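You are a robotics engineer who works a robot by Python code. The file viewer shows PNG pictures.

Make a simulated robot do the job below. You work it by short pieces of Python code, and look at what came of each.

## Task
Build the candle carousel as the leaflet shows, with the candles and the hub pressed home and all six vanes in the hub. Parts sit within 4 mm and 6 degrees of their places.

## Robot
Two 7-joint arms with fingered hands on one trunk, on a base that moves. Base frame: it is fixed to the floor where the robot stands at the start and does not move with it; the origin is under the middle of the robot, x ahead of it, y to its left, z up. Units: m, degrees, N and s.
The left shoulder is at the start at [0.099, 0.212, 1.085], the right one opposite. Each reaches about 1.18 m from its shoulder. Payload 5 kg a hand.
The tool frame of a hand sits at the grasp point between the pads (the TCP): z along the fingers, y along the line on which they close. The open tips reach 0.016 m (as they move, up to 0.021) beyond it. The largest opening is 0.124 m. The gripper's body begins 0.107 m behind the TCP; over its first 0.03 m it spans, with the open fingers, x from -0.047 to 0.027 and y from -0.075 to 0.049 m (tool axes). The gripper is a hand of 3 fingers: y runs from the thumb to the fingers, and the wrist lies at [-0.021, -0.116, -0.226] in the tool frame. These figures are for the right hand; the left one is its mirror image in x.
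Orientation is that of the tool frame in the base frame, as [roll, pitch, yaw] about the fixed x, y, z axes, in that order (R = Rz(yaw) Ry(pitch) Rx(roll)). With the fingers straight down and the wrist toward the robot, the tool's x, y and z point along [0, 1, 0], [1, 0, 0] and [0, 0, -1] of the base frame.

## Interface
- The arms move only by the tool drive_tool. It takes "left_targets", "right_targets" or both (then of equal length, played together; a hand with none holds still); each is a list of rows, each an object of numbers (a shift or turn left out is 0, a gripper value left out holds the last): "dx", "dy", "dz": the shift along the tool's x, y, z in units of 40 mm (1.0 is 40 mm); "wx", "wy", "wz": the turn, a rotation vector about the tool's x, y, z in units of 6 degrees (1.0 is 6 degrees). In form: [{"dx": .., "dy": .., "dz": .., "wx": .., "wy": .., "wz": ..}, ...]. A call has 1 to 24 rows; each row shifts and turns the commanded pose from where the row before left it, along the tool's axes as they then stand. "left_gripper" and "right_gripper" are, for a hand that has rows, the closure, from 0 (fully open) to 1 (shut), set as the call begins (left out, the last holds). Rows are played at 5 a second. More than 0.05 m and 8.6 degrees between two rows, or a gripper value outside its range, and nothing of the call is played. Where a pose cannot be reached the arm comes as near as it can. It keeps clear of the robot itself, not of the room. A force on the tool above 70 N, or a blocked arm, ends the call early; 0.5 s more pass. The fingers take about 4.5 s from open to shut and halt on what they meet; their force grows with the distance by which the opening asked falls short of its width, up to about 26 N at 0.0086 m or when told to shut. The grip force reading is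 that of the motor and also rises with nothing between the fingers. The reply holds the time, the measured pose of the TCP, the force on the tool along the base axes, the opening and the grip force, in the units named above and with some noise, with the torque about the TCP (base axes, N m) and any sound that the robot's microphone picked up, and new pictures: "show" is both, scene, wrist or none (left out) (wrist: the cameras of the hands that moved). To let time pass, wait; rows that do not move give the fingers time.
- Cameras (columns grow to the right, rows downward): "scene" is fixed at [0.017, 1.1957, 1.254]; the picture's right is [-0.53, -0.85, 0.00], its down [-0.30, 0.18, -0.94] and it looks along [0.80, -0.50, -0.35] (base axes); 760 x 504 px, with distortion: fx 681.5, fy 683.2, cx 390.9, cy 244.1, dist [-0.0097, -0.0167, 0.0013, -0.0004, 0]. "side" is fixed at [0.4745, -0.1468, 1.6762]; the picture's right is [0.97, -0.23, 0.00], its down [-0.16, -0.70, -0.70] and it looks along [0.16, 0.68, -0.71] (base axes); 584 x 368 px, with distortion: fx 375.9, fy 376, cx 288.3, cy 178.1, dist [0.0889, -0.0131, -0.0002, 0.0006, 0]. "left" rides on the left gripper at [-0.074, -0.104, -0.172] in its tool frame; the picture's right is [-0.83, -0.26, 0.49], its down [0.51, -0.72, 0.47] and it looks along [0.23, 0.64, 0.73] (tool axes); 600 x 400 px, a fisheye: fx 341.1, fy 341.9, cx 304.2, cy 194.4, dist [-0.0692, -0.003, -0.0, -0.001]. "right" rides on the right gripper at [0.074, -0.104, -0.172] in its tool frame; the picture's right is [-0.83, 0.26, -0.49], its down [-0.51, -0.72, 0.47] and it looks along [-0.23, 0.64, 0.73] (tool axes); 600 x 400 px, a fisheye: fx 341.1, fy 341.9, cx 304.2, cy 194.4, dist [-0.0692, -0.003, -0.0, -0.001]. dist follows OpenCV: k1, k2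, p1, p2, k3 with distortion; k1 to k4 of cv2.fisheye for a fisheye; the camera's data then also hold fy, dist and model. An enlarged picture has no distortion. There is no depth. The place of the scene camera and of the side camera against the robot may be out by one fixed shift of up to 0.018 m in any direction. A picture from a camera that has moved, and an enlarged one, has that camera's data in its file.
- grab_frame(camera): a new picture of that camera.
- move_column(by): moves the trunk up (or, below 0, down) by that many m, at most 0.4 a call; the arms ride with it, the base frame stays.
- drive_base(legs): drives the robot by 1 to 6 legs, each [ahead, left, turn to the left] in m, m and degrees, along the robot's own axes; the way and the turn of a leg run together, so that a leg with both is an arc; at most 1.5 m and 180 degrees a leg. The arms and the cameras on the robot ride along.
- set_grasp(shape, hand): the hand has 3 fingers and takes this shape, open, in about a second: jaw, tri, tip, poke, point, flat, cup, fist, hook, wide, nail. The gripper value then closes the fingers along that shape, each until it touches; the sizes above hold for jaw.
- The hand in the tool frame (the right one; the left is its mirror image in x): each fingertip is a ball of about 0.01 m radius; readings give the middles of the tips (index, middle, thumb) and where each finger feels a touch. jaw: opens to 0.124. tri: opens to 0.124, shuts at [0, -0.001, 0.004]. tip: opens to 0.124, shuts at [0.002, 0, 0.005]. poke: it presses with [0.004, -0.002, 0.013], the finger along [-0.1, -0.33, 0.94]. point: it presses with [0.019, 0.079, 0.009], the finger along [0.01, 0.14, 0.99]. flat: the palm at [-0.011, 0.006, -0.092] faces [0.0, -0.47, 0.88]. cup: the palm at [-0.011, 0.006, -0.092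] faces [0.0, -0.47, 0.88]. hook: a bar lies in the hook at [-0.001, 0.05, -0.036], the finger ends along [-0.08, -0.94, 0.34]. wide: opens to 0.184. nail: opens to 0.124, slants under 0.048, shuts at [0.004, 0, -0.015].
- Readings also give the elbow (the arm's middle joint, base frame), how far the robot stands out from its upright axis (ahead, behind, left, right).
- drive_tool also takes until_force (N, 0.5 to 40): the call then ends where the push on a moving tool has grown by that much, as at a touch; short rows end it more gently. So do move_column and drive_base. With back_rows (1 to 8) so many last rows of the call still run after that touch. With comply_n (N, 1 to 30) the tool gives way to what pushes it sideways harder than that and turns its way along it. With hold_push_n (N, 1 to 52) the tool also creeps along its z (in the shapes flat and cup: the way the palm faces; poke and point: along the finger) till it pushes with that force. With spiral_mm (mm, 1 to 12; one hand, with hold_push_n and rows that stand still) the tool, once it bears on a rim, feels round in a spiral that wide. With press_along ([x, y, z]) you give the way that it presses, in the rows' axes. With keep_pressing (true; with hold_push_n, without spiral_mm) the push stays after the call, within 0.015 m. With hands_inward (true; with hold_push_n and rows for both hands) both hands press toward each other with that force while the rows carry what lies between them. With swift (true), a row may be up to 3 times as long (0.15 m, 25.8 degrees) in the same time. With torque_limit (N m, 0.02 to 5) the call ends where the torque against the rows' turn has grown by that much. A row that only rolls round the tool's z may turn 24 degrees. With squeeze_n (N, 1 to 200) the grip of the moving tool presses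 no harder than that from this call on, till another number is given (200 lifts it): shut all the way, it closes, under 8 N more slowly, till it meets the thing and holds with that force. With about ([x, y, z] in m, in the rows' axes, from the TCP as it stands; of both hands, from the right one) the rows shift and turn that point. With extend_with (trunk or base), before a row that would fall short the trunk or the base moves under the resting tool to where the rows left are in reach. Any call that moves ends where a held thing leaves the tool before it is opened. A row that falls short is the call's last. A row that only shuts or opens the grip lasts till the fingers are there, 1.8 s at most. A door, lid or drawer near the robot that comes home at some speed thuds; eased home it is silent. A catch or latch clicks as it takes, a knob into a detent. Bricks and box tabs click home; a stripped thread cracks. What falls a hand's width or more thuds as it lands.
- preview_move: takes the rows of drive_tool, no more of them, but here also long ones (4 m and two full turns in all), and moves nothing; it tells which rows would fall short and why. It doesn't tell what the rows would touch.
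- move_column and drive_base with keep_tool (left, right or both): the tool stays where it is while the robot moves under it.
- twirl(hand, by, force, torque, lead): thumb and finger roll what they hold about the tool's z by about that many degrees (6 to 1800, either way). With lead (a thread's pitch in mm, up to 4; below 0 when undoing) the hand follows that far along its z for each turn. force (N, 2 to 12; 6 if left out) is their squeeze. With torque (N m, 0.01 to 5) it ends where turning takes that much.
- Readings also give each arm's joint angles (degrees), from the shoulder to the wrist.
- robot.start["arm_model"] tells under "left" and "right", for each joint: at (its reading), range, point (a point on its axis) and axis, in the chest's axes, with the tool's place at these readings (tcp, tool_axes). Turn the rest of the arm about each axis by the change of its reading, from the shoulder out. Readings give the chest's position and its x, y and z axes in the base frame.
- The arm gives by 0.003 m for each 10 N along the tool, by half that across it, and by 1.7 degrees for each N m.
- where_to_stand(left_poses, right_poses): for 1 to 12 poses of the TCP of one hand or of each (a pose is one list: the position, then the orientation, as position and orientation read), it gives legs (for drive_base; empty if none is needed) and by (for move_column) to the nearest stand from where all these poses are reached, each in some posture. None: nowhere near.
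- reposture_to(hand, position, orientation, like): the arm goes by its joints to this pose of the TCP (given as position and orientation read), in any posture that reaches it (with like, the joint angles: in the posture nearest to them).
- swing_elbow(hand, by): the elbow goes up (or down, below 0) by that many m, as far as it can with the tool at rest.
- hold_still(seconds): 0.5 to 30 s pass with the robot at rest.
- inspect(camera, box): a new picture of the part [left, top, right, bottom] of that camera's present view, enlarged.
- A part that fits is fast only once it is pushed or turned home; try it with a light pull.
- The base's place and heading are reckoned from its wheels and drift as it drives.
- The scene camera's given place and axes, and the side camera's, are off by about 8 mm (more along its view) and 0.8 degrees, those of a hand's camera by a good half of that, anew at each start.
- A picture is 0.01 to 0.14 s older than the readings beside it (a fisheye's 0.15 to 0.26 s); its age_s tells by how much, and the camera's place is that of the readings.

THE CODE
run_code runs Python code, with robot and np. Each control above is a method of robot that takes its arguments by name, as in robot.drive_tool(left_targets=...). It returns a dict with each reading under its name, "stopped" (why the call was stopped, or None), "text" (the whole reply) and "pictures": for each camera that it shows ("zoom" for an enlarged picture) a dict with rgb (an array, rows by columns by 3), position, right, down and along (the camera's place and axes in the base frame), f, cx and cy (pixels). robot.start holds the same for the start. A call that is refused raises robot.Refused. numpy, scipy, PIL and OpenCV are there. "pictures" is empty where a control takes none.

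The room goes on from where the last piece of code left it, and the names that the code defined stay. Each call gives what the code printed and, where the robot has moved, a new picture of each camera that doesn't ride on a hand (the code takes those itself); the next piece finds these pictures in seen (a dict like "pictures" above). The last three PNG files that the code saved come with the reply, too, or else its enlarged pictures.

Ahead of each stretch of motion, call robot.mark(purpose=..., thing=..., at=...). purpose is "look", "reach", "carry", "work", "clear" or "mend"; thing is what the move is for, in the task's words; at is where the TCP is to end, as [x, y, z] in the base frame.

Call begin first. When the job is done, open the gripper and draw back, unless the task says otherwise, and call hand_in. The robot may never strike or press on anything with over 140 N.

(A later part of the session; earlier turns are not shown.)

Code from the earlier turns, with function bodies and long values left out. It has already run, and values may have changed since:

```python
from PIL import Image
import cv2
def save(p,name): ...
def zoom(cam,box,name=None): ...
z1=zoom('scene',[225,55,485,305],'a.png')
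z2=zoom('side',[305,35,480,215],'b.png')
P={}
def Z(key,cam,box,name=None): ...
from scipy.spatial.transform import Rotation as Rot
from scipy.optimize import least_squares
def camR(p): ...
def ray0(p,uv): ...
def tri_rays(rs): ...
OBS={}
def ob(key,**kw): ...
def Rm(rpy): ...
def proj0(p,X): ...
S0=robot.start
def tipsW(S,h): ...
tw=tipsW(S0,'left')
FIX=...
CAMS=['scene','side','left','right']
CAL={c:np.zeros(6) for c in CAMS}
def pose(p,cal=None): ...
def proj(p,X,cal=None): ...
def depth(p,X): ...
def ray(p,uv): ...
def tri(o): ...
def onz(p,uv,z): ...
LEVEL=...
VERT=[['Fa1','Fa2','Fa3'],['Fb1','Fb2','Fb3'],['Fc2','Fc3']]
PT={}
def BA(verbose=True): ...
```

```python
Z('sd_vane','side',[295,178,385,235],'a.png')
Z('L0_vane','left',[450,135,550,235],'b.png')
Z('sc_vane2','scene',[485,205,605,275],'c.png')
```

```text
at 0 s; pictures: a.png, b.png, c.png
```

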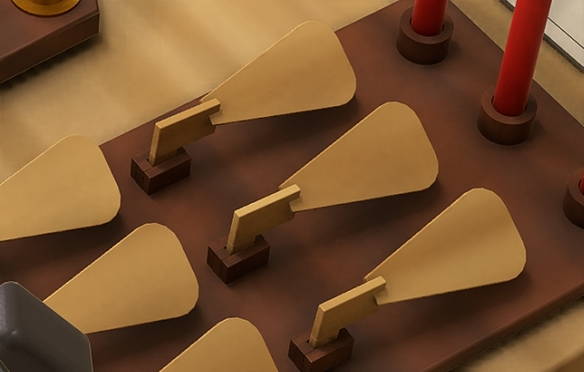

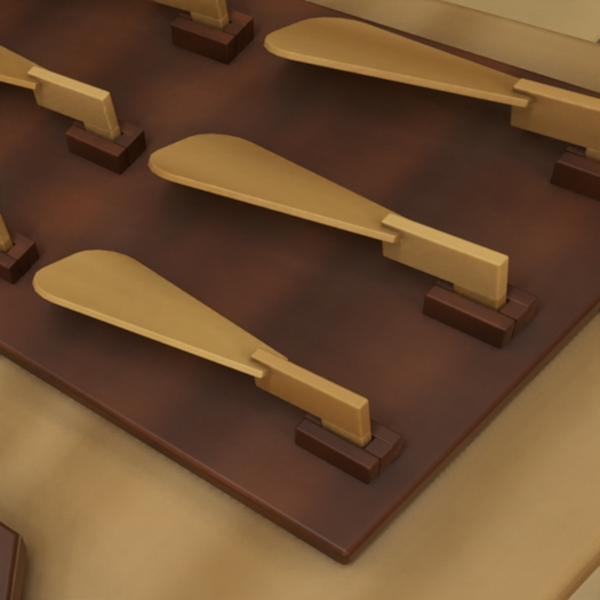

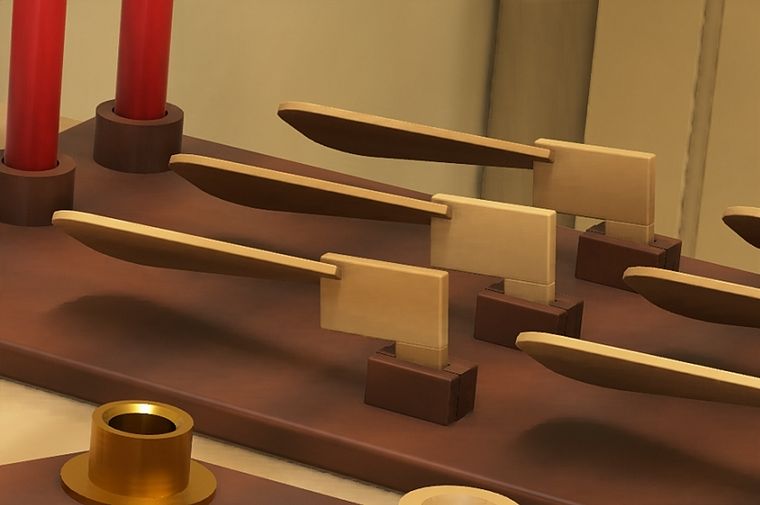

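```python
Hz=PT['H'][2]
sl=[[(321.5,79.5),(352.5,75),(373,120),(343,124.5)],[(481,92.5),(501,104),(441,137.5),(421,125.5)],[(541,173),(533.5,191.5),(448.5,180),(456.5,162.5)],[(436.5,249),(404.5,254.5),(382,204.5),(413.5,199.5)],[(269.5,236.5),(248.5,222.5),(312,187),(333,200)],[(217,150),(225.5,133),(308.5,144),(300.5,161)]]
SL=np.array([[onz('sc_hub',uv,Hz) for uv in s] for s in sl])
hc=SL.reshape(-1,3).mean(0);print('hub c',hc)
for s in SL:
    c=s.mean(0)-hc
    print(np.linalg.norm(c).round(4),np.degrees(np.arctan2(c[1],c[0])).round(1),[round(np.linalg.norm(s[i]-s[(i+1)%4])*1000,1) for i in range(4)])
print('hub R',[np.linalg.norm(onz('sc_hub',uv,Hz)-hc).round(4) for uv in [(186,175),(569,160),(380,272),(380,60.5)]])
def onvert(p,uv,xy):
    o,d=ray(p,uv); t=np.dot(np.array(xy[:2])-o[:2],d[:2])/np.dot(d[:2],d[:2]); X=o+t*d
    n=np.array([d[1],-d[0]]);n/=np.linalg.norm(n)
    return X[2].round(4),np.dot(X[:2]-xy[:2],n).round(4)
o,_=pose(P['sc_hub']); 
def toward(c,r,key='sc_hub'):
    o,_=pose(P[key]);v=o[:2]-c[:2];return c[:2]+r*v/np.linalg.norm(v)
print('hub bottom',onvert('sc_hub',(370,450),toward(hc,0.028)))
# vanes: a = inner top corner, b = outer top corner (mid thickness)
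ob('sc_vane',V1a=(484,231),V1b=(354,211.5),V2a=(570.5,167),V2b=(445.5,148),V3a=(652,106.5),V3b=(528.5,90))
ob('L0_vane',V1a=(365.5,401.5),V1b=(256,352.5),V2a=(505,259.5),V2b=(388,217),V3b=(516,83),V5a=(106.5,95),V5b=(32,69))
ob('sc_vane2',V4a=(445,272.5),V4b=(324,253),V5a=(553,211),V5b=(435,194),V6a=(653,154.5),V6b=(537.5,139))
ob('sd_vane',V4a=(158,125),V4b=(218,100),V5a=(236.5,213.5),V5b=(298,186.5),V6a=(321,308),V6b=(384,279.5))
ob('sd_tray',V1a=(91.5,235),V1b=(127.5,219.5))
ob('L0_tray',V3a=(419,337),V6a=(248,283),V4a=(158,374))
for n in sorted(OBS):
    if n[0]=='V': X,e=tri(OBS[n]);PT[n]=X;print(n,X,np.round(e,4))
for i in range(1,7):
    d=PT[f'V{i}b']-PT[f'V{i}a'];print(i,np.linalg.norm(d).round(4),np.degrees(np.arctan2(d[1],d[0])).round(1),d[2].round(4))
d=PT['T1']-PT['T2'];print('tray',np.degrees(np.arctan2(d[1],d[0])))
def onplane(p,uv,X0,n):
    o,d=ray(p,uv); return o+d*np.dot(X0-o,n)/np.dot(d,n)
u=d/np.linalg.norm(d);n=np.array([-u[1],u[0],0])
for nm,uv in dict(top_in=(481,233),top_out=(350,214),bot_out=(348,285),bot_in=(477,308),tab_out=(429,300),tab_out_low=(428,316),tab_in_low=(476,328),back=(487,229)).items():
    X=onplane('sc_vane',uv,PT['V1a']+n*0.002,n)-PT['V1a'];print(nm,(X@u*1000).round(1),(X[2]*1000).round(1))
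RC=(PT['Tr1']+PT['Tr2']+PT['Tr3'])/3;print('rotor c',RC,PT['ST'])
print('disc left',onvert('sc_rot2',(193,296),RC),'shaft',onvert('sc_rot2',(335,5),RC),onvert('sc_rot2',(353,5),RC))
print('disc front',onvert('sc_rot2',(370,346),toward(RC,.05)),onvert('sc_rot2',(372,365),toward(RC,.05)))
print('stand cyl',onvert('sc_rot2',(345,373),RC),onvert('sc_rot2',(414,370),RC))
print('stand', onz('sc_rot2',(211,473),0.860),onz('sc_rot2',(484,478),0.860))
print('leg bottom',onvert('sc_frame',(351,482),PT['Fa1']),onvert('sc_frame',(338,480),PT['Fa1']),onvert('sc_frame',(518,367),PT['Fc2']))
for nm,c,pts in [('C',PT['C'],[(345,177),(408,177),(361,177),(392,177),(368,181),(385,181),(342,246)]),('W2',PT['W2'],[(333,309),(432,309),(350,308),(415,308),(358,317),(407,317),(331,364)]),('B2',PT['B2'],[(585,266),(668,267),(594,266),(660,267),(600,271),(653,272),(582,312),(559,314)])]:
    print(nm,[onvert('sc_base',uv,c) for uv in pts])
print('candle',[onvert('sc_tray',uv,PT['K1']) for uv in [(102,88),(88,113),(114,113),(82,240),(108,240),(72,243),(117,243),(71,266)]])
```

```text
hub c [0.5266 0.9147 0.8906]
0.0176 -13.9 [np.float64(4.8), np.float64(13.0), np.float64(4.6), np.float64(13.0)]
0.0174 -74.1 [np.float64(4.4), np.float64(12.7), np.float64(4.4), np.float64(12.6)]
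0.0176 -133.7 [np.float64(4.9), np.float64(12.7), np.float64(4.7), np.float64(12.6)]
0.0175 165.9 [np.float64(4.7), np.float64(13.1), np.float64(4.7), np.float64(13.0)]
0.0176 106.2 [np.float64(4.8), np.float64(12.5), np.float64(4.6), np.float64(12.6)]
0.0175 46.1 [np.float64(4.7), np.float64(12.7), np.float64(4.6), np.float64(12.7)]
hub R [np.float64(0.0279), np.float64(0.0279), np.float64(0.028), np.float64(0.0279)]
hub bottom (np.float64(0.8609), np.float64(-0.0016))
V1a [0.5812 0.4476 0.9069] [0.0002 0.0006 0.0005]
V1b [0.6106 0.4582 0.9037] [0.0001 0.0002 0.0001]
V2a [0.5996 0.3944 0.9062] [0.0002 0.0002]
V2b [0.629  0.4045 0.9034] [0.0001 0.0001]
V3a [0.6169 0.3416 0.9065] [0.0002 0.0002]
V3b [0.647  0.352  0.9034] [0.0005 0.0005]
V4a [0.6996 0.4879 0.9065] [0.0002 0.0004 0.0006]
V4b [0.7292 0.4981 0.9035] [0.0002 0.0002]
V5a [0.7173 0.4349 0.9066] [0.0006 0.0001 0.0005]
V5b [0.7471 0.4449 0.9036] [0.0003 0.0001 0.0003]
V6a [0.7349 0.382  0.9063] [0.0002 0.0003 0.0002]
V6b [0.765  0.3916 0.9033] [0.0002 0.0002]
1 0.0314 19.8 -0.0032
2 0.0312 19.0 -0.0028
3 0.032 19.0 -0.003
4 0.0314 19.1 -0.003
5 0.0316 18.6 -0.003
6 0.0317 17.7 -0.003
tray 18.63328067714054
top_in -0.0 -0.1
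top_out 31.6 -3.6
bot_out 29.8 -21.7
bot_in -1.6 -18.9
tab_out 9.9 -20.1
tab_out_low 9.6 -24.2
tab_in_low -2.1 -23.9
back -1.3 1.3
rotor c [0.8272 0.9593 0.9731] [0.8259 0.9596 1.1086]
disc left (np.float64(0.9074), np.float64(-0.05)) shaft (np.float64(0.9913), np.float64(-0.0026)) (np.float64(0.9909), np.float64(0.0023))
disc front (np.float64(0.9068), np.float64(-0.0017)) (np.float64(0.9009), np.float64(-0.0016))
stand cyl (np.float64(0.8766), np.float64(-0.0097)) (np.float64(0.8751), np.float64(0.0103))
stand [0.8184 1.0131 0.86  ] [0.7752 0.9465 0.86  ]
leg bottom (np.float64(0.8619), np.float64(0.0001)) (np.float64(0.8636), np.float64(-0.0057)) (np.float64(0.8615), np.float64(-0.0))
C [(np.float64(0.9043), np.float64(-0.0089)), (np.float64(0.9059), np.float64(0.0091)), (np.float64(0.9047), np.float64(-0.0043)), (np.float64(0.9055), np.float64(0.0045)), (np.float64(0.9036), np.float64(-0.0023)), (np.float64(0.9041), np.float64(0.0026)), (np.float64(0.8822), np.float64(-0.0084))]
W2 [(np.float64(0.8982), np.float64(-0.013)), (np.float64(0.9008), np.float64(0.0131)), (np.float64(0.8989), np.float64(-0.0085)), (np.float64(0.9006), np.float64(0.0086)), (np.float64(0.8964), np.float64(-0.0062)), (np.float64(0.8977), np.float64(0.0067)), (np.float64(0.8816), np.float64(-0.0125))]
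B2 [(np.float64(0.8982), np.float64(-0.0111)), (np.float64(0.9009), np.float64(0.011)), (np.float64(0.8985), np.float64(-0.0087)), (np.float64(0.9006), np.float64(0.0089)), (np.float64(0.8972), np.float64(-0.0069)), (np.float64(0.8988), np.float64(0.0072)), (np.float64(0.884), np.float64(-0.0106)), (np.float64(0.8826), np.float64(-0.0168))]
candle [(np.float64(0.9714), np.float64(-0.0004)), (np.float64(0.9575), np.float64(-0.007)), (np.float64(0.9581), np.float64(0.0065)), (np.float64(0.8867), np.float64(-0.007)), (np.float64(0.8874), np.float64(0.0068)), (np.float64(0.8847), np.float64(-0.0123)), (np.float64(0.8859), np.float64(0.0117)), (np.float64(0.8715), np.float64(-0.0123))]
at 0 s; pictures: none, as the robot has not moved
```

```python
AM=robot.start['arm_model']
ST_={'S':robot.start}
def chest(S=None):
    S=S or ST_['S']; M=np.array(S['chest axes']).T; u_,s_,vt=np.linalg.svd(M); return np.array(S['chest position']),u_@vt
def rod(a,t):
    K=np.array([[0,-a[2],a[1]],[a[2],0,-a[0]],[-a[1],a[0],0]]);return np.eye(3)+np.sin(t)*K+(1-np.cos(t))*K@K
def fk(h,q,ch=None):
    m=AM[h];R=np.eye(3);t=np.zeros(3);pts=[];axs=[]
    for i in range(7):
        a=np.array(m['axis'][i]);a/=np.linalg.norm(a);p=np.array(m['point'][i])
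        pts.append(R@p+t);axs.append(R@a)
        Ri=rod(a,np.radians(q[i]-m['at'][i])); t=t+R@(p-Ri@p); R=R@Ri
    cp,cR=ch or chest()
    return cp+cR@(R@np.array(m['tcp'])+t),cR@R@np.array(m['tool_axes']).T,np.array(pts)@cR.T+cp,np.array(axs)@cR.T
def ik(h,p,R,q0,ch=None,it=80,margin=3):
    rg=np.array(AM[h]['range']);lo,hi=rg[:,0]+margin,rg[:,1]-margin;q=np.clip(np.array(q0,float),lo,hi)
    for _ in range(it):
        pp,RR,pts,axs=fk(h,q,ch)
        e=np.r_[p-pp,0.3*Rot.from_matrix(R@RR.T).as_rotvec()]
        if np.linalg.norm(e)<2e-4: return q,True
        J=np.vstack([np.cross(axs,pp-pts).T,0.3*axs.T])
        for k in range(2):
            dq=J.T@np.linalg.solve(J@J.T+1e-4*np.eye(6),e)
            blk=((q<=lo)&(dq<0))|((q>=hi)&(dq>0))
            if not blk.any():break
            J[:,blk]=0
        dq=np.degrees(dq);dq*=min(1,15/np.abs(dq).max());q=np.clip(q+dq,lo,hi)
    return q,False
print(fk('left',AM['left']['at']))
def Rt(az,tilt=0,roll=0):
    # az: azimuth of tool y; tilt about tool y (positive: fingers lean toward +x of the upright tool)
    a=np.radians(az);y=np.array([np.cos(a),np.sin(a),0]);z=np.array([0,0,-1.]);x=np.cross(y,z)
    return np.c_[x,y,z]@rod([0,1,0],np.radians(tilt))@rod([1,0,0],np.radians(roll))
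fs=Z('sc_full','scene',[0,0,760,504],'a.png');fd=Z('sd_full','side',[0,0,584,368],'b.png')
print('leaf TL',tri({'sc_leaf':(129,76),'sd_leaf':(220,16)}),'TR',tri({'sc_leaf':(500,24),'sd_leaf':(452,153)}),'BL',onz('sc_leaf',(303,492),.86),'BR',onz('sd_leaf',(315,346),.86))
print('table corner',onz('L0_tray',(547,349),.86),onz('L0_tray',(327,598),.86),onz('sd_leaf',(443,309),.86))
print('chimney',tri({'sc_rotor':(87,252),'sd_frame':(344,59)}))
print(robot.where_to_stand(left_poses=[[0.826,0.96,1.09,180,0,90]])['text'])
```

```text
(array([0.5456, 0.6467, 1.1285]), array([[ 0.0001,  1.    ,  0.0001],
       [ 1.    , -0.0001,  0.    ],
       [ 0.    ,  0.0001, -1.    ]]), array([[0.1   , 0.1283, 1.0851],
       [0.1   , 0.2121, 1.0851],
       [0.1016, 0.3535, 1.0604],
       [0.13  , 0.6876, 1.0284],
       [0.2303, 0.7053, 1.1327],
       [0.4298, 0.668 , 1.354 ],
       [0.4629, 0.668 , 1.3101]]), array([[ 0.    , -1.    ,  0.    ],
       [ 0.9979,  0.    ,  0.0641],
       [-0.011 , -0.985 ,  0.1724],
       [ 0.726 , -0.1264, -0.6759],
       [-0.6644,  0.1243, -0.7369],
       [-0.1011, -0.992 , -0.0762],
       [-0.6018,  0.    ,  0.7986]]))
leaf TL (array([0.925 , 0.8904, 1.1262]), [np.float64(0.0005066793271507877), np.float64(0.0005066793271512111)]) TR (array([1.0732, 0.4986, 1.1263]), [np.float64(7.96132358900417e-06), np.float64(7.961323588841691e-06)]) BL [0.795  0.8345 0.86  ] BR [0.9368 0.4524 0.86  ]
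table corner [0.5864 0.2737 0.86  ] [0.5028 0.4909 0.86  ] [1.1451 0.4745 0.86  ]
chimney (array([0.7843, 1.0995, 1.0198]), [np.float64(6.441710649645815e-05), np.float64(6.4417106496201e-05)])
legs: [[0.225, 0.225, 0.0]]
by: 0.0
at 0 s; pictures: scene, side, a.png, b.png
```

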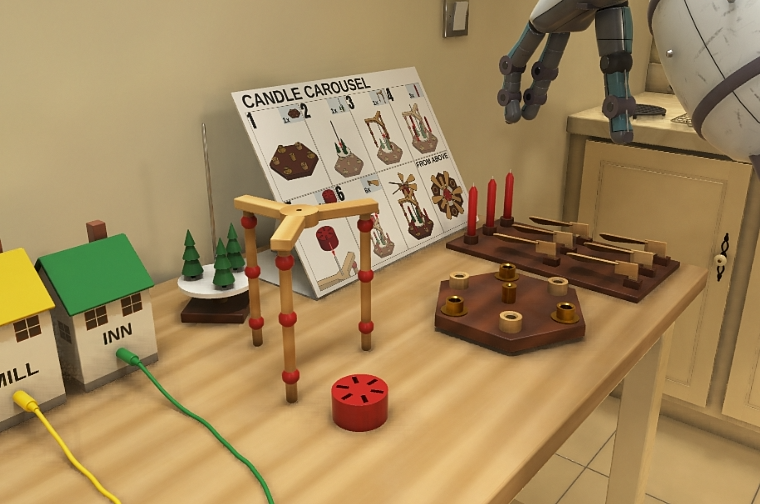

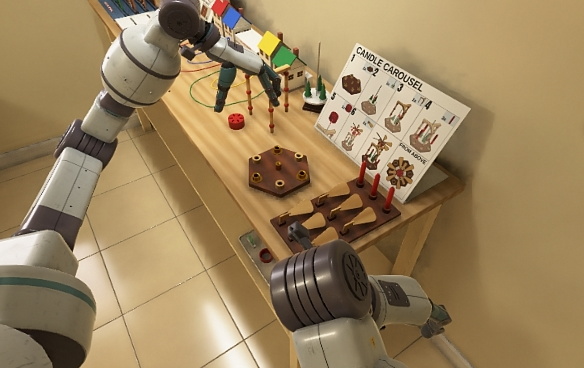

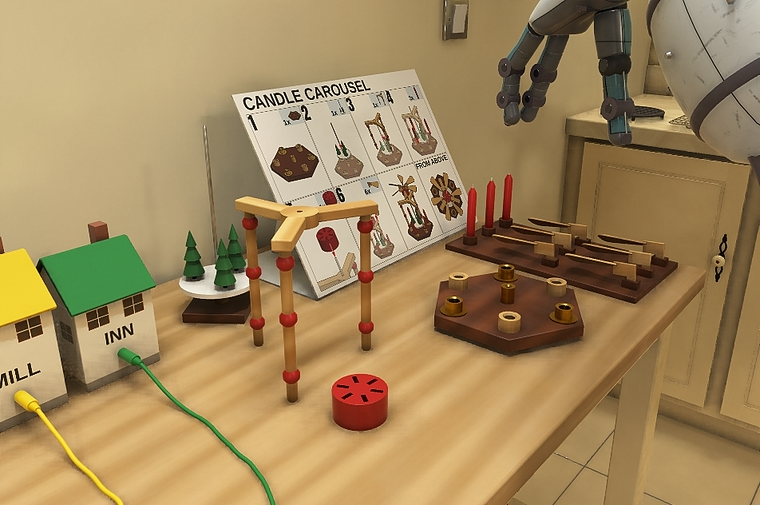

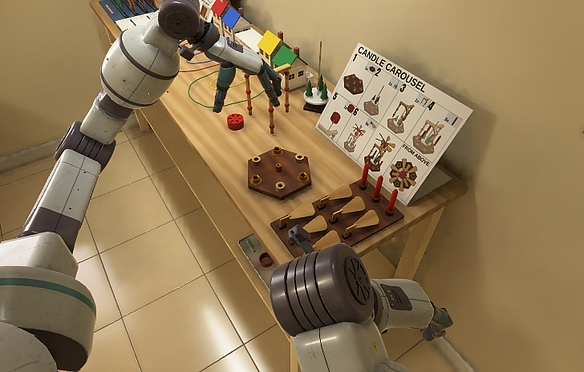

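```python
import time
q0=np.array(AM['left']['at'])
rng=np.random.default_rng(0)
def feas(h,p,R,ch=None,n=3):
    rg=np.array(AM[h]['range'])
    seeds=[AM[h]['at'],[90,40,0,60,0,-60,0],[90,60,-60,60,90,-80,0]][:n]
    for s in seeds:
        q,ok=ik(h,np.array(p),R,s,ch,it=40)
        if ok: return q
    return None
t=time.time()
locs=dict(rotor=(0.826,0.96,1.09),rot_pl=(0.619,0.646,1.10),frame=(0.62,0.94,1.035),hub=(0.526,0.915,0.88),hubtop=(0.619,0.646,1.16),K1=(0.84,0.535,0.95),K3=(0.875,0.43,0.95),V1=(0.596,0.453,0.90),V6=(0.75,0.387,0.9),B=(0.619,0.646,0.96))
azs=range(-180,180,20)
print('            ',' '.join(f'{a:4d}' for a in azs))
for nme,p in locs.items():
    for tilt in ([0] if nme in('frame','hub','V1','V6','hubtop') else [-45,0,45]):
        print(f'{nme:7s}{tilt:4d} ',' '.join('   x' if feas('left',p,Rt(a,tilt),n=2) is not None else '   .' for a in azs))
print(time.time()-t)
```

```text
-180 -160 -140 -120 -100  -80  -60  -40  -20    0   20   40   60   80  100  120  140  160
rotor   -45     .    .    .    .    .    .    .    .    .    .    .    .    x    x    x    x    x    .
rotor     0     .    .    .    .    .    .    .    .    .    .    .    .    .    .    .    .    .    .
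rotor    45     .    .    .    .    .    .    .    x    x    x    x    .    .    .    .    .    .    .
rot_pl  -45     x    x    .    .    .    .    .    x    x    x    x    x    x    x    x    x    x    x
rot_pl    0     x    x    .    x    x    x    x    x    x    x    x    x    x    x    x    x    x    x
rot_pl   45     .    .    .    x    x    x    x    x    x    x    x    x    x    x    x    x    .    .
frame     0     .    .    .    .    .    .    .    .    x    x    x    x    x    x    x    x    x    .
hub       0     x    x    .    .    .    .    x    x    x    x    x    x    x    x    x    x    x    x
hubtop    0     x    .    .    .    x    x    x    x    x    x    x    x    x    x    x    x    x    x
K1      -45     x    .    .    .    .    .    .    .    x    x    x    x    x    x    x    x    x    x
K1        0     .    .    .    .    x    x    x    x    x    x    x    x    x    x    x    x    x    x
K1       45     .    .    x    x    x    x    x    x    x    x    x    x    x    x    .    .    .    .
K3      -45     x    .    .    .    .    .    .    x    x    x    x    x    x    x    x    x    x    x
K3        0     .    .    .    x    x    x    x    x    x    x    x    x    x    x    x    x    x    x
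K3       45     .    .    x    x    x    x    x    x    x    x    x    x    x    x    .    .    .    .
V1        0     x    x    x    x    x    x    x    x    x    x    x    x    x    x    x    x    x    .
V6        0     x    x    x    x    x    x    x    x    x    x    x    x    x    x    x    x    .    .
B       -45     x    x    .    .    .    .    .    x    x    x    x    x    x    x    x    x    x    x
B         0     x    x    x    x    x    x    x    x    x    x    x    x    x    x    x    x    x    x
B        45     .    .    x    x    x    x    x    x    x    x    x    x    x    x    x    x    x    .
4.8216564655303955
at 0 s; pictures: none, as the robot has not moved
```

```python
from scipy.spatial.transform import Slerp
from scipy.interpolate import CubicSpline
def upd(r):
    if 'left_position' in r: ST_['S']=r
    return r
def cur(h='left'):
    S=ST_['S'];return np.array(S[h+'_position']),Rm(S[h+'_orientation'])
CMD={'p':cur()[0],'R':Rt(0)}
def rows_from(poses,p0=None,R0=None):
    p=CMD['p'] if p0 is None else p0;R=CMD['R'] if R0 is None else R0;rows=[]
    for pn,Rn in poses:
        d=R.T@(pn-p)/0.04;w=np.degrees(Rot.from_matrix(R.T@Rn).as_rotvec())/6
        rows.append(dict(dx=float(d[0]),dy=float(d[1]),dz=float(d[2]),wx=float(w[0]),wy=float(w[1]),wz=float(w[2])));p,R=pn,Rn
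    return rows
def path(wps,step=0.035,astep=7.0,blend=0.04,nmin=2,ease=True):
    # wps: [(p,R or None)], rounded corners, eased ends
    ps=[CMD['p']]+[np.array(w[0],float) for w in wps];Rs=[CMD['R']]
    for w in wps: Rs.append(w[1] if w[1] is not None else Rs[-1])
    L=[max(np.linalg.norm(ps[i+1]-ps[i])/step,np.degrees(Rot.from_matrix(Rs[i].T@Rs[i+1]).magnitude())/astep,1e-4) for i in range(len(wps))]
    s=np.r_[0,np.cumsum(L)];sl_=Slerp(s,Rot.from_matrix(Rs));ps=np.array(ps)
    lin=lambda t:np.array([np.interp(t,s,ps[:,k]) for k in range(3)])
    def pos(t):
        for i in range(1,len(s)-1):
            b=min(blend/step,L[i-1]/2,L[i]/2)
            if abs(t-s[i])<b:
                a=(t-s[i]+b)/(2*b);return (1-a)**2*lin(s[i]-b)+2*a*(1-a)*ps[i]+a*a*lin(s[i]+b)
        return lin(t)
    n=nmin
    while True:
        w=np.array([min(1,(k+.7)/2.2,(n-k-.3)/2.2) if ease else 1 for k in range(n)])
        if w.sum()>=s[-1]:break
        n+=1
    ts=np.minimum(np.cumsum(w)/w.sum()*s[-1],s[-1])
    return [(pos(t),sl_(t).as_matrix()) for t in ts]
def brief(r):
    p,R=cur()
    print('t',r['time'],'stop',r['stopped'],'| p',p,'err mm',((p-CMD['p'])*1000).round(1),'deg',np.degrees(Rot.from_matrix(R@CMD['R'].T).as_rotvec()).round(2),'| F',r['left_force'],'M',r['left_moment'],'gap',r['left_finger_gap'],'grip',r['left_grip_force'])
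    known=set(robot.start.keys())
    ex={k:v for k,v in r.items() if k not in known}
    if ex: print('   ',ex)
def play(poses,grip=None,**kw):
    a=dict(left_targets=rows_from(poses),**kw)
    if grip is not None:a['left_gripper']=float(grip)
    r=upd(robot.drive_tool(**a));CMD['p'],CMD['R']=np.array(poses[-1][0]),poses[-1][1]
    brief(r);return r
def prev(poses):
    r=robot.preview_move(left_targets=rows_from(poses));print(len(poses),'rows:',r['text']);return r
def clo(gap): return 1-gap/0.124
for i in range(3):
    r=robot.grab_frame(camera='left');print(r.keys(),r['pictures']['left']['position'],r['pictures']['left']['along'])
print(r['text'])
for az in (-30,-20,-10):
  for tilt in (45,55):
    R1=Rt(az,tilt);G=np.array([0.8261,0.9596,1.085])
    print(az,tilt);prev([(G-0.06*R1[:,2],R1),(G,R1),(G+[0,0,0.08],R1),(np.array([0.619,0.646,1.16]),R1),(np.array([0.619,0.646,1.09]),R1)])
    q,ok=ik('left',G+[0,0,.08],R1,q0);print(q.round(0),ok,fk('left',q)[2][3])
```

```text
dict_keys(['stopped', 'text', 'taken', 'pictures']) [0.4401 0.5728 1.2994] [ 0.6409  0.232  -0.7317]
dict_keys(['stopped', 'text', 'taken', 'pictures']) [0.4401 0.5728 1.2994] [ 0.6409  0.232  -0.7317]
dict_keys(['stopped', 'text', 'taken', 'pictures']) [0.4401 0.5728 1.2994] [ 0.6409  0.232  -0.7317]
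taken
-30 45
5 rows: every row is in reach
left fingertips at the last pose, as now bent (base frame): [[0.68, 0.606, 1.081], [0.689, 0.622, 1.098], [0.558, 0.682, 1.088]]
[-17. 122.  47.  26. 133. -52. -90.] True [0.3353 0.6033 1.2329]
-30 55
5 rows: every row is in reach
left fingertips at the last pose, as now bent (base frame): [[0.68, 0.608, 1.08], [0.688, 0.621, 1.1], [0.558, 0.682, 1.089]]
[ -7. 115.  42.  44. 120. -38. -83.] True [0.2709 0.637  1.2282]
-20 45
5 rows: every row is in reach
left fingertips at the last pose, as now bent (base frame): [[0.685, 0.617, 1.081], [0.692, 0.634, 1.098], [0.553, 0.671, 1.088]]
[-12. 121.  42.  34. 120. -46. -70.] True [0.3182 0.6088 1.244 ]
-20 55
5 rows: every row is in reach
left fingertips at the last pose, as now bent (base frame): [[0.686, 0.619, 1.08], [0.691, 0.633, 1.1], [0.553, 0.671, 1.089]]
[ -4. 116.  36.  49. 104. -35. -61.] True [0.272  0.6314 1.2425]
-10 45
5 rows: every row is in reach
left fingertips at the last pose, as now bent (base frame): [[0.689, 0.629, 1.081], [0.692, 0.647, 1.098], [0.549, 0.659, 1.088]]
[-10. 123.  38.  37. 108. -44. -52.] True [0.3209 0.6029 1.2545]
-10 55
5 rows: every row is in reach
left fingertips at the last pose, as now bent (base frame): [[0.69, 0.631, 1.08], [0.692, 0.646, 1.1], [0.549, 0.659, 1.089]]
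[ -4. 119.  32.  50.  90. -36. -39.] True [0.2857 0.6195 1.2575]
at 0 s; pictures: scene, side
```

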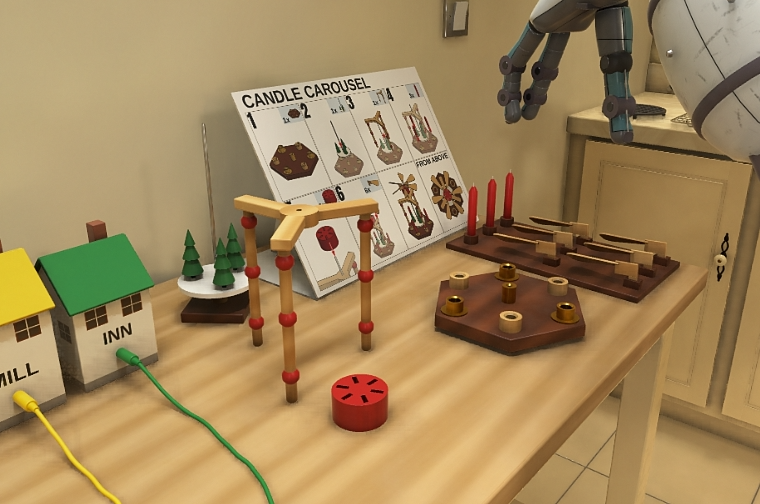

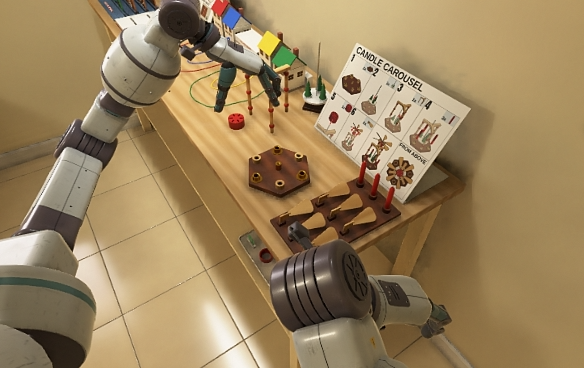

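```python
R1=Rt(-20,45);G=np.array([0.8261,0.9596,1.085])
robot.mark(purpose='reach',thing='shaft with the tree plate',at=list(G))
r=upd(robot.set_grasp(shape='tip',hand='left'));print(r['text'])
pre=G-0.06*R1[:,2]
ps=path([((0.70,0.80,1.16),Rt(-14,32)),(pre,R1)])
prev(ps)
r=play(ps,grip=clo(0.034));print(r['text'])
save(robot.grab_frame(camera='left')['pictures']['left'],'a.png')
```

```text
time: 0.9
left_position: [0.5439, 0.6475, 1.1282]
left_orientation: [-180.0, -0.1, 90.0]
left_force: [0.0, 0.1, -0.1]
left_moment: [-0.04, 0.01, -0.01]
left_finger_gap: 0.1159
left_grip_force: 0.1
left_shape: tip
left_fingertips: [[-0.0016, 0.0705, 0.0025], [0.0124, -0.0033, -0.0512], [-0.0005, -0.0723, 0.0018]]
left_joint angles: [39.9, 80.0, 42.9, 104.0, 84.1, -100.9, 7.3]
left_elbow: [0.1283, 0.687, 1.0284]
right_position: [0.6589, 0.0501, 1.0911]
right_orientation: [-180.0, 0.0, 90.0]
right_force: [-0.3, -0.1, 0.0]
right_moment: [0.05, 0.0, 0.02]
right_finger_gap: 0.1234
right_grip_force: 0.0
right_shape: jaw
right_fingertips: [[0.0089, 0.0707, 0.0034], [-0.0164, 0.0725, 0.0049], [-0.0002, -0.0724, 0.0016]]
right_joint angles: [127.0, 22.0, -59.9, 115.0, 63.3, -115.2, 78.0]
right_elbow: [0.5554, -0.3606, 1.1087]
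trunk travel left (down, up): [-0.273, 0.29]
robot x, y, heading: [0.0009, -0.0029, -0.2]
stands out: [0.754, 0.297, 0.774, 0.448]
chest position: [0.0839, 0.0004, 1.0969]
chest axes: [[0.8065, 0.0, -0.5912], [0.0, 1.0, 0.0], [0.5912, 0.0, 0.8065]]
13 rows: every row is in reach
left fingertips at the last pose, as now bent (base frame): [[0.88, 0.896, 1.124], [0.8, 0.895, 1.172], [0.745, 0.945, 1.126]]
t 4.1 stop None | p [0.811  0.9182 1.127 ] err mm [-0.6 -1.5 -0.4] deg [-0.26  0.17  0.17] | F [-0.4, -0.8, 0.3] M [0.01, -0.01, 0.03] gap 0.0342 grip 0.1
    {"left joints allow a turn about the tool's z of": [40.0, -20.0]}
time: 4.1
left_position: [0.811, 0.9182, 1.127]
left_orientation: [-179.9, -44.7, 70.1]
left_force: [-0.4, -0.8, 0.3]
left_moment: [0.01, -0.01, 0.03]
left_finger_gap: 0.0342
left_grip_force: 0.1
left_shape: tip
left_fingertips: [[-0.0018, 0.0275, 0.0053], [0.013, -0.0032, -0.0563], [0.0, -0.0286, 0.0045]]
left_joint angles: [-2.3, 114.2, 36.4, 53.8, 104.1, -42.1, -54.3]
left_elbow: [0.2574, 0.6368, 1.2331]
right_position: [0.6587, 0.0502, 1.0913]
right_orientation: [-180.0, 0.0, 90.0]
right_force: [0.7, 0.7, 0.7]
right_moment: [-0.02, 0.0, 0.02]
right_finger_gap: 0.1234
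right_grip_force: 0.1
right_shape: jaw
right_fingertips: [[0.0089, 0.0707, 0.0034], [-0.0164, 0.0725, 0.0049], [-0.0002, -0.0724, 0.0016]]
right_joint angles: [127.0, 22.0, -59.9, 115.0, 63.3, -115.2, 77.9]
right_elbow: [0.5554, -0.3606, 1.1087]
left joints allow a turn about the tool's z of: [40.0, -20.0]
trunk travel left (down, up): [-0.273, 0.29]
robot x, y, heading: [0.0009, -0.0029, -0.2]
stands out: [0.861, 0.298, 0.949, 0.448]
chest position: [0.0837, 0.0004, 1.0969]
chest axes: [[0.8066, 0.0, -0.5911], [0.0, 1.0, 0.0], [0.5911, 0.0, 0.8066]]
at 4 s; pictures: scene, side, a.png
```

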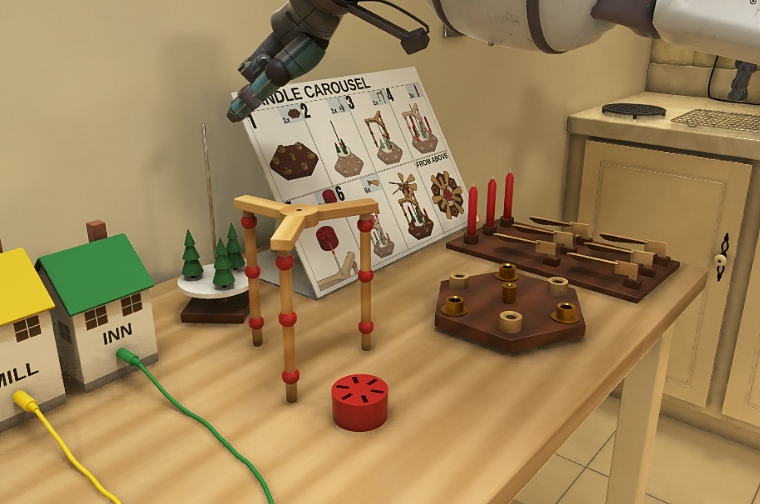

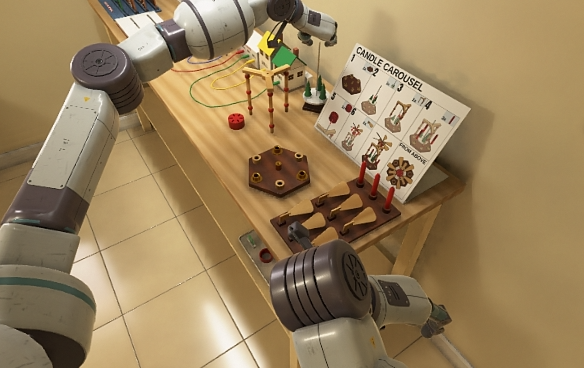

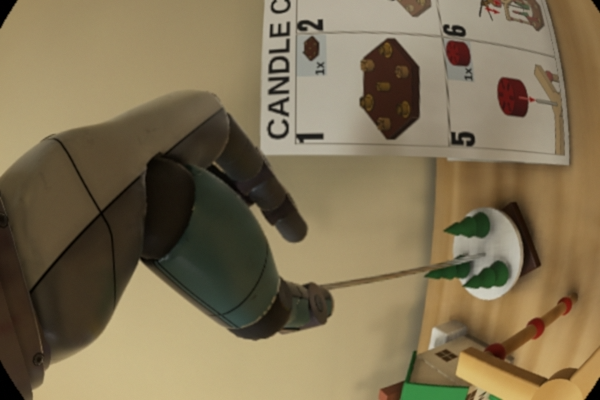

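```python
def rawproj(cam,X):
    p=robot.grab_frame(camera=cam)['pictures'][cam];p['cam']=cam
    o,R=pose(p);c=(np.atleast_2d(X)-o)@R
    K=np.array([[p['f'],0,p['cx']],[0,p['fy'],p['cy']],[0,0,1.]])
    if p.get('model')=='fisheye': return cv2.fisheye.projectPoints(c.reshape(-1,1,3),np.zeros(3),np.zeros(3),K,np.array(p['dist'],float))[0].reshape(-1,2)
    return cv2.projectPoints(c,np.zeros(3),np.zeros(3),K,np.array(p['dist'],float))[0].reshape(-1,2)
SZ=dict(scene=(760,504),side=(584,368),left=(600,400),right=(600,400))
def ZA(key,cam,X,half,name=None):
    uv=rawproj(cam,X)[0];W,H=SZ[cam];hw=half;hh=half if cam in('left','right') else half*H/W
    x=np.clip(uv[0],hw,W-hw);y=np.clip(uv[1],hh,H-hh)
    p=Z(key,cam,[int(x-hw),int(y-hh),int(x+hw),int(y+hh)],name);p['S']=ST_['S'];return p
def overlay(key,name,pts=None,tips=False,lines=None):
    p=P[key];im=p['rgb'].copy();H,W=im.shape[:2]
    f16=lambda uv:tuple(int(round(v*16)) for v in uv)
    for n,X in (pts or {}).items():
        uv=proj(p,X)
        if 0<uv[0]<W and 0<uv[1]<H and depth(p,X)>0:
            cv2.circle(im,f16(uv),20,(0,255,255),-1,cv2.LINE_AA,4);print(key,n,uv.round(1),end='; ')
    if tips:
        for X in tipsW(p['S'],'left'):
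            uv=proj(p,X);cv2.circle(im,f16(uv),int(16*0.01*p['f']/depth(p,X)),(255,255,0),1,cv2.LINE_AA,4);print(key,'tip',uv.round(1),end='; ')
    for L in (lines or []):
        uv=proj(p,np.array(L))
        for a,b in zip(uv[:-1],uv[1:]): cv2.line(im,f16(a),f16(b),(0,255,255),1,cv2.LINE_AA,4)
    print();Image.fromarray(im).save(name)
ZA('L1_rot','left',[0.8,0.96,0.97],130);overlay('L1_rot','a.png',PT,True)
ZA('sc_tip1','scene',cur()[0],65);overlay('sc_tip1','b.png',PT,True)
ZA('sd_tip1','side',[0.76,0.93,1.07],60);overlay('sd_tip1','c.png',PT,True)
```

```text
L1_rot FH [397.9 350.4]; L1_rot Fb1 [244.7 216.3]; L1_rot Fb2 [295.6 197.4]; L1_rot Fb3 [339.9 180.9]; L1_rot ST [ 64.9 135.2]; L1_rot Tr1 [156.5 127.1]; L1_rot Tr2 [193.9 138.7]; L1_rot Tr3 [171.7  90.6]; L1_rot tip [54.  86.6]; L1_rot tip [-0.9 97. ]; L1_rot tip [ 70.2 145.2]; 
sc_tip1 ST [169.3 351.7]; sc_tip1 tip [371.6 259.1]; sc_tip1 tip [515.9  10.1]; sc_tip1 tip [365.2 295.2]; 
sd_tip1 FH [129.4 252.5]; sd_tip1 Fa1 [ 31.  267.6]; sd_tip1 Fa2 [ 37.8 343. ]; sd_tip1 Fb1 [219.9 253.6]; sd_tip1 Fb2 [220.3 328.8]; sd_tip1 ST [381.1 100.8]; sd_tip1 Tr1 [384.4 258.2]; sd_tip1 Tr2 [328.4 284.8]; sd_tip1 Tr3 [403.2 299.1]; sd_tip1 tip [421.2 113.5]; sd_tip1 tip [375.1  52.1]; sd_tip1 tip [334.3 105.6];
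at 4 s; pictures: a.png, b.png, c.png
```

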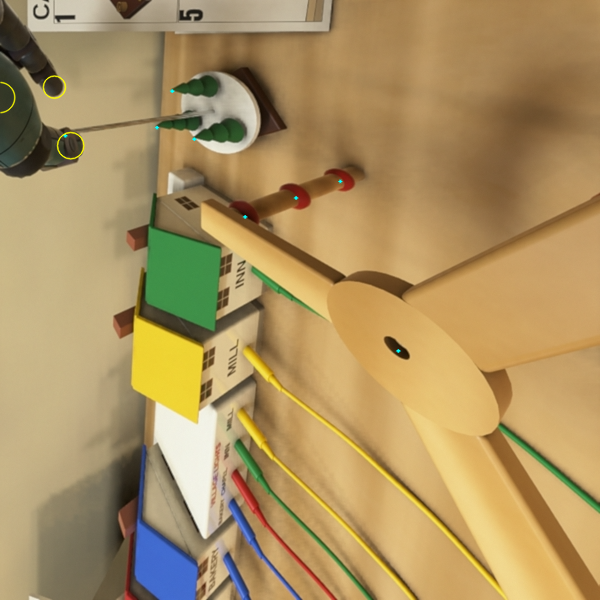

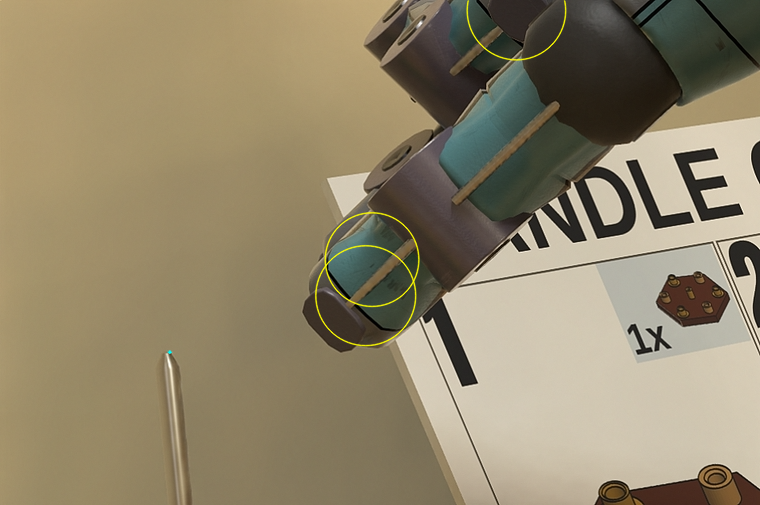

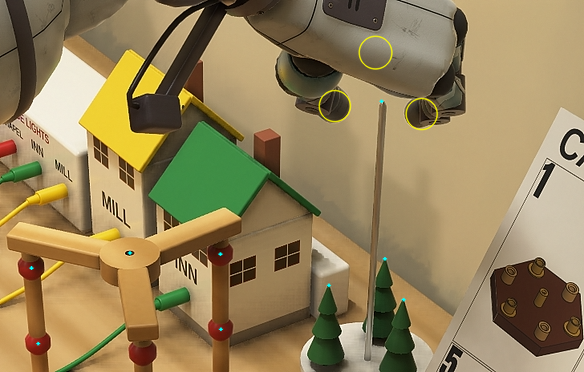

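```python
p=Z('L1_b','left',[400,190,590,380],'a.png');p['S']=ST_['S']
p=Z('L1_t','left',[250,200,400,350],'b.png');p['S']=ST_['S'];overlay('L1_t','b.png',None,True)
for n in ['Tr1','Tr2','Tr3','Fb2','Fb3','FH']: print(n,proj(P['L1_b'],PT[n]).round(1))
Z('sd_fr2','side',[228,60,338,135],'c.png')
for n in ['FH','Fa1','Fc1','H']: 
    if n in PT: print(n,proj(P['sd_fr2'],PT[n]).round(1))
```

```text
L1_t tip [184.  105.4]; L1_t tip [-77.1 154.9]; L1_t tip [261.2 384.1]; 
Tr1 [ 41.  186.1]
Tr2 [107.3 206.8]
Tr3 [ 68.1 121.6]
Fb2 [287.6 310.8]
Fb3 [366.1 281.6]
FH [468.9 582.1]
FH [214.7  65.3]
Fa1 [113.7  80.8]
H [ 55.2 287.1]
at 4 s; pictures: a.png, b.png, c.png
```

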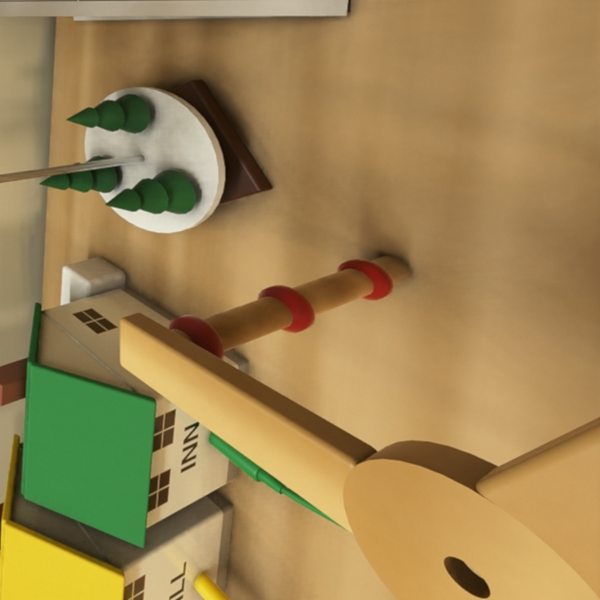

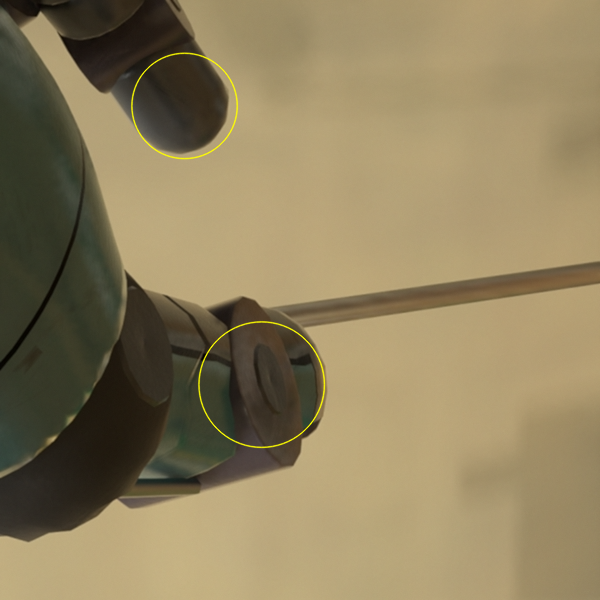

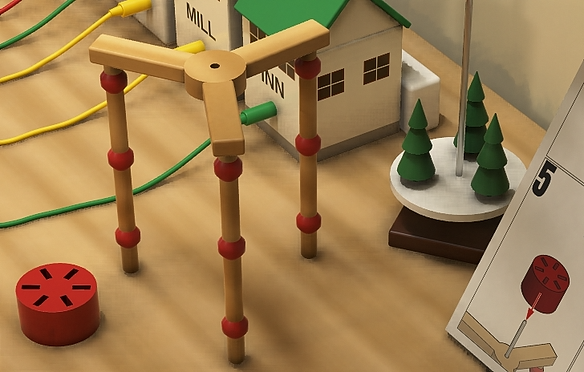

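```python
ob('L1_b',Tr1=(39,184),Tr2=(105,204),Tr3=(66,120),Fb2=(286,308.5),Fb3=(365,280),FH=(467,577.5))
ob('sd_fr2',FH=(215,66))
tw=tipsW(ST_['S'],'left')
FIX+=[('L1_t',tw[0],(179,103),.0007),('L1_t',tw[2],(262,372),.002),('sd_tip1',tw[0],(421,111),.001),('sd_tip1',tw[2],(333,105),.001),('sc_tip1',tw[2],(367,297),.001)]
old=dict(PT);BA(False)
for n in ['ST','C','FH','H','K1','V1a']: print(n,PT[n],(PT[n]-old[n])*1000)
RC=(PT['Tr1']+PT['Tr2']+PT['Tr3'])/3
TP=np.array([-0.001,-0.0005,0.005])
gs=PT['ST']+(RC-PT['ST'])*0.025/0.1355
print(gs, gs-R1@TP)
assert np.linalg.norm(PT['ST']-old['ST'])<0.003
G=gs-R1@TP+np.array([0.0004,0.001,0])
robot.mark(purpose='reach',thing='shaft with the tree plate',at=list(G))
r=play(path([(G,R1)],step=0.018),grip=clo(0.018))
ZA('L2','left',gs,60);overlay('L2','a.png',{'g':gs},True)
ZA('sc2','scene',gs,65);overlay('sc2','b.png',{'g':gs},True)
ZA('sd2','side',gs,50);overlay('sd2','c.png',{'g':gs},True)
print(r['left_fingertips'])
```

```text
scene [ 4.7699 -8.0069  0.7678] [-0.2656 -0.5387 -0.4527] sd [1.5247 1.6953 1.4194] [0.1128 0.0961 0.086 ]
side [ -8.2786  -1.1627 -14.9649] [-0.5361  0.0079  0.2121] sd [2.719  2.9005 2.5552] [0.1509 0.1464 0.1034]
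left [-0.3425  4.7156  2.5026] [ 0.6268 -0.1921  0.631 ] sd [0.7031 0.6895 0.6817] [0.1098 0.1034 0.1076]
right [0.9043 1.0186 7.773 ] [-0.1243  0.2025 -0.1954] sd [2.5473 2.3112 4.0544] [0.2833 0.3209 0.2389]
ST [0.8265 0.9592 1.1086] [ 0.546  -0.3916  0.0183]
C [0.6188 0.6456 0.9047] [ 0.073  -0.3335 -0.3934]
FH [0.6452 0.9194 1.0431] [ 0.0615 -0.3301 -0.1677]
H [0.526  0.9151 0.8903] [ 0.2093 -0.1414 -0.3216]
K1 [0.8401 0.5346 0.9656] [ 0.4605 -0.7468 -0.4163]
V1a [0.5813 0.4471 0.9062] [ 0.0903 -0.5165 -0.7123]
[0.8268 0.9592 1.0836] [0.8263 0.9563 1.0878]
t 5.5 stop None | p [0.8268 0.9563 1.0879] err mm [ 0.1 -1.   0.1] deg [ 0.19 -0.07  0.2 ] | F [-0.1, -0.1, -1.3] M [-0.01, -0.02, 0.02] gap 0.016 grip 0.1
    {"left joints allow a turn about the tool's z of": [20.0, -10.0]}
L2 g [303.7 286.3]; L2 tip [277.7 172.9]; L2 tip [-94.6 189.9]; L2 tip [318.5 387.5]; 
sc2 g [382.9 254.6]; sc2 tip [393.1 241.4]; sc2 tip [528.   -9.2]; sc2 tip [379.9 258.3]; 
sd2 g [292.4 186.1]; sd2 tip [323.9 190.4]; sd2 tip [287.1 121.6]; sd2 tip [266.  180.9]; 
[[-0.0027, 0.0168, 0.0049], [0.0133, -0.0048, -0.0567], [0.0003, -0.0159, 0.003]]
at 6 s; pictures: scene, side, a.png, b.png, c.png
```

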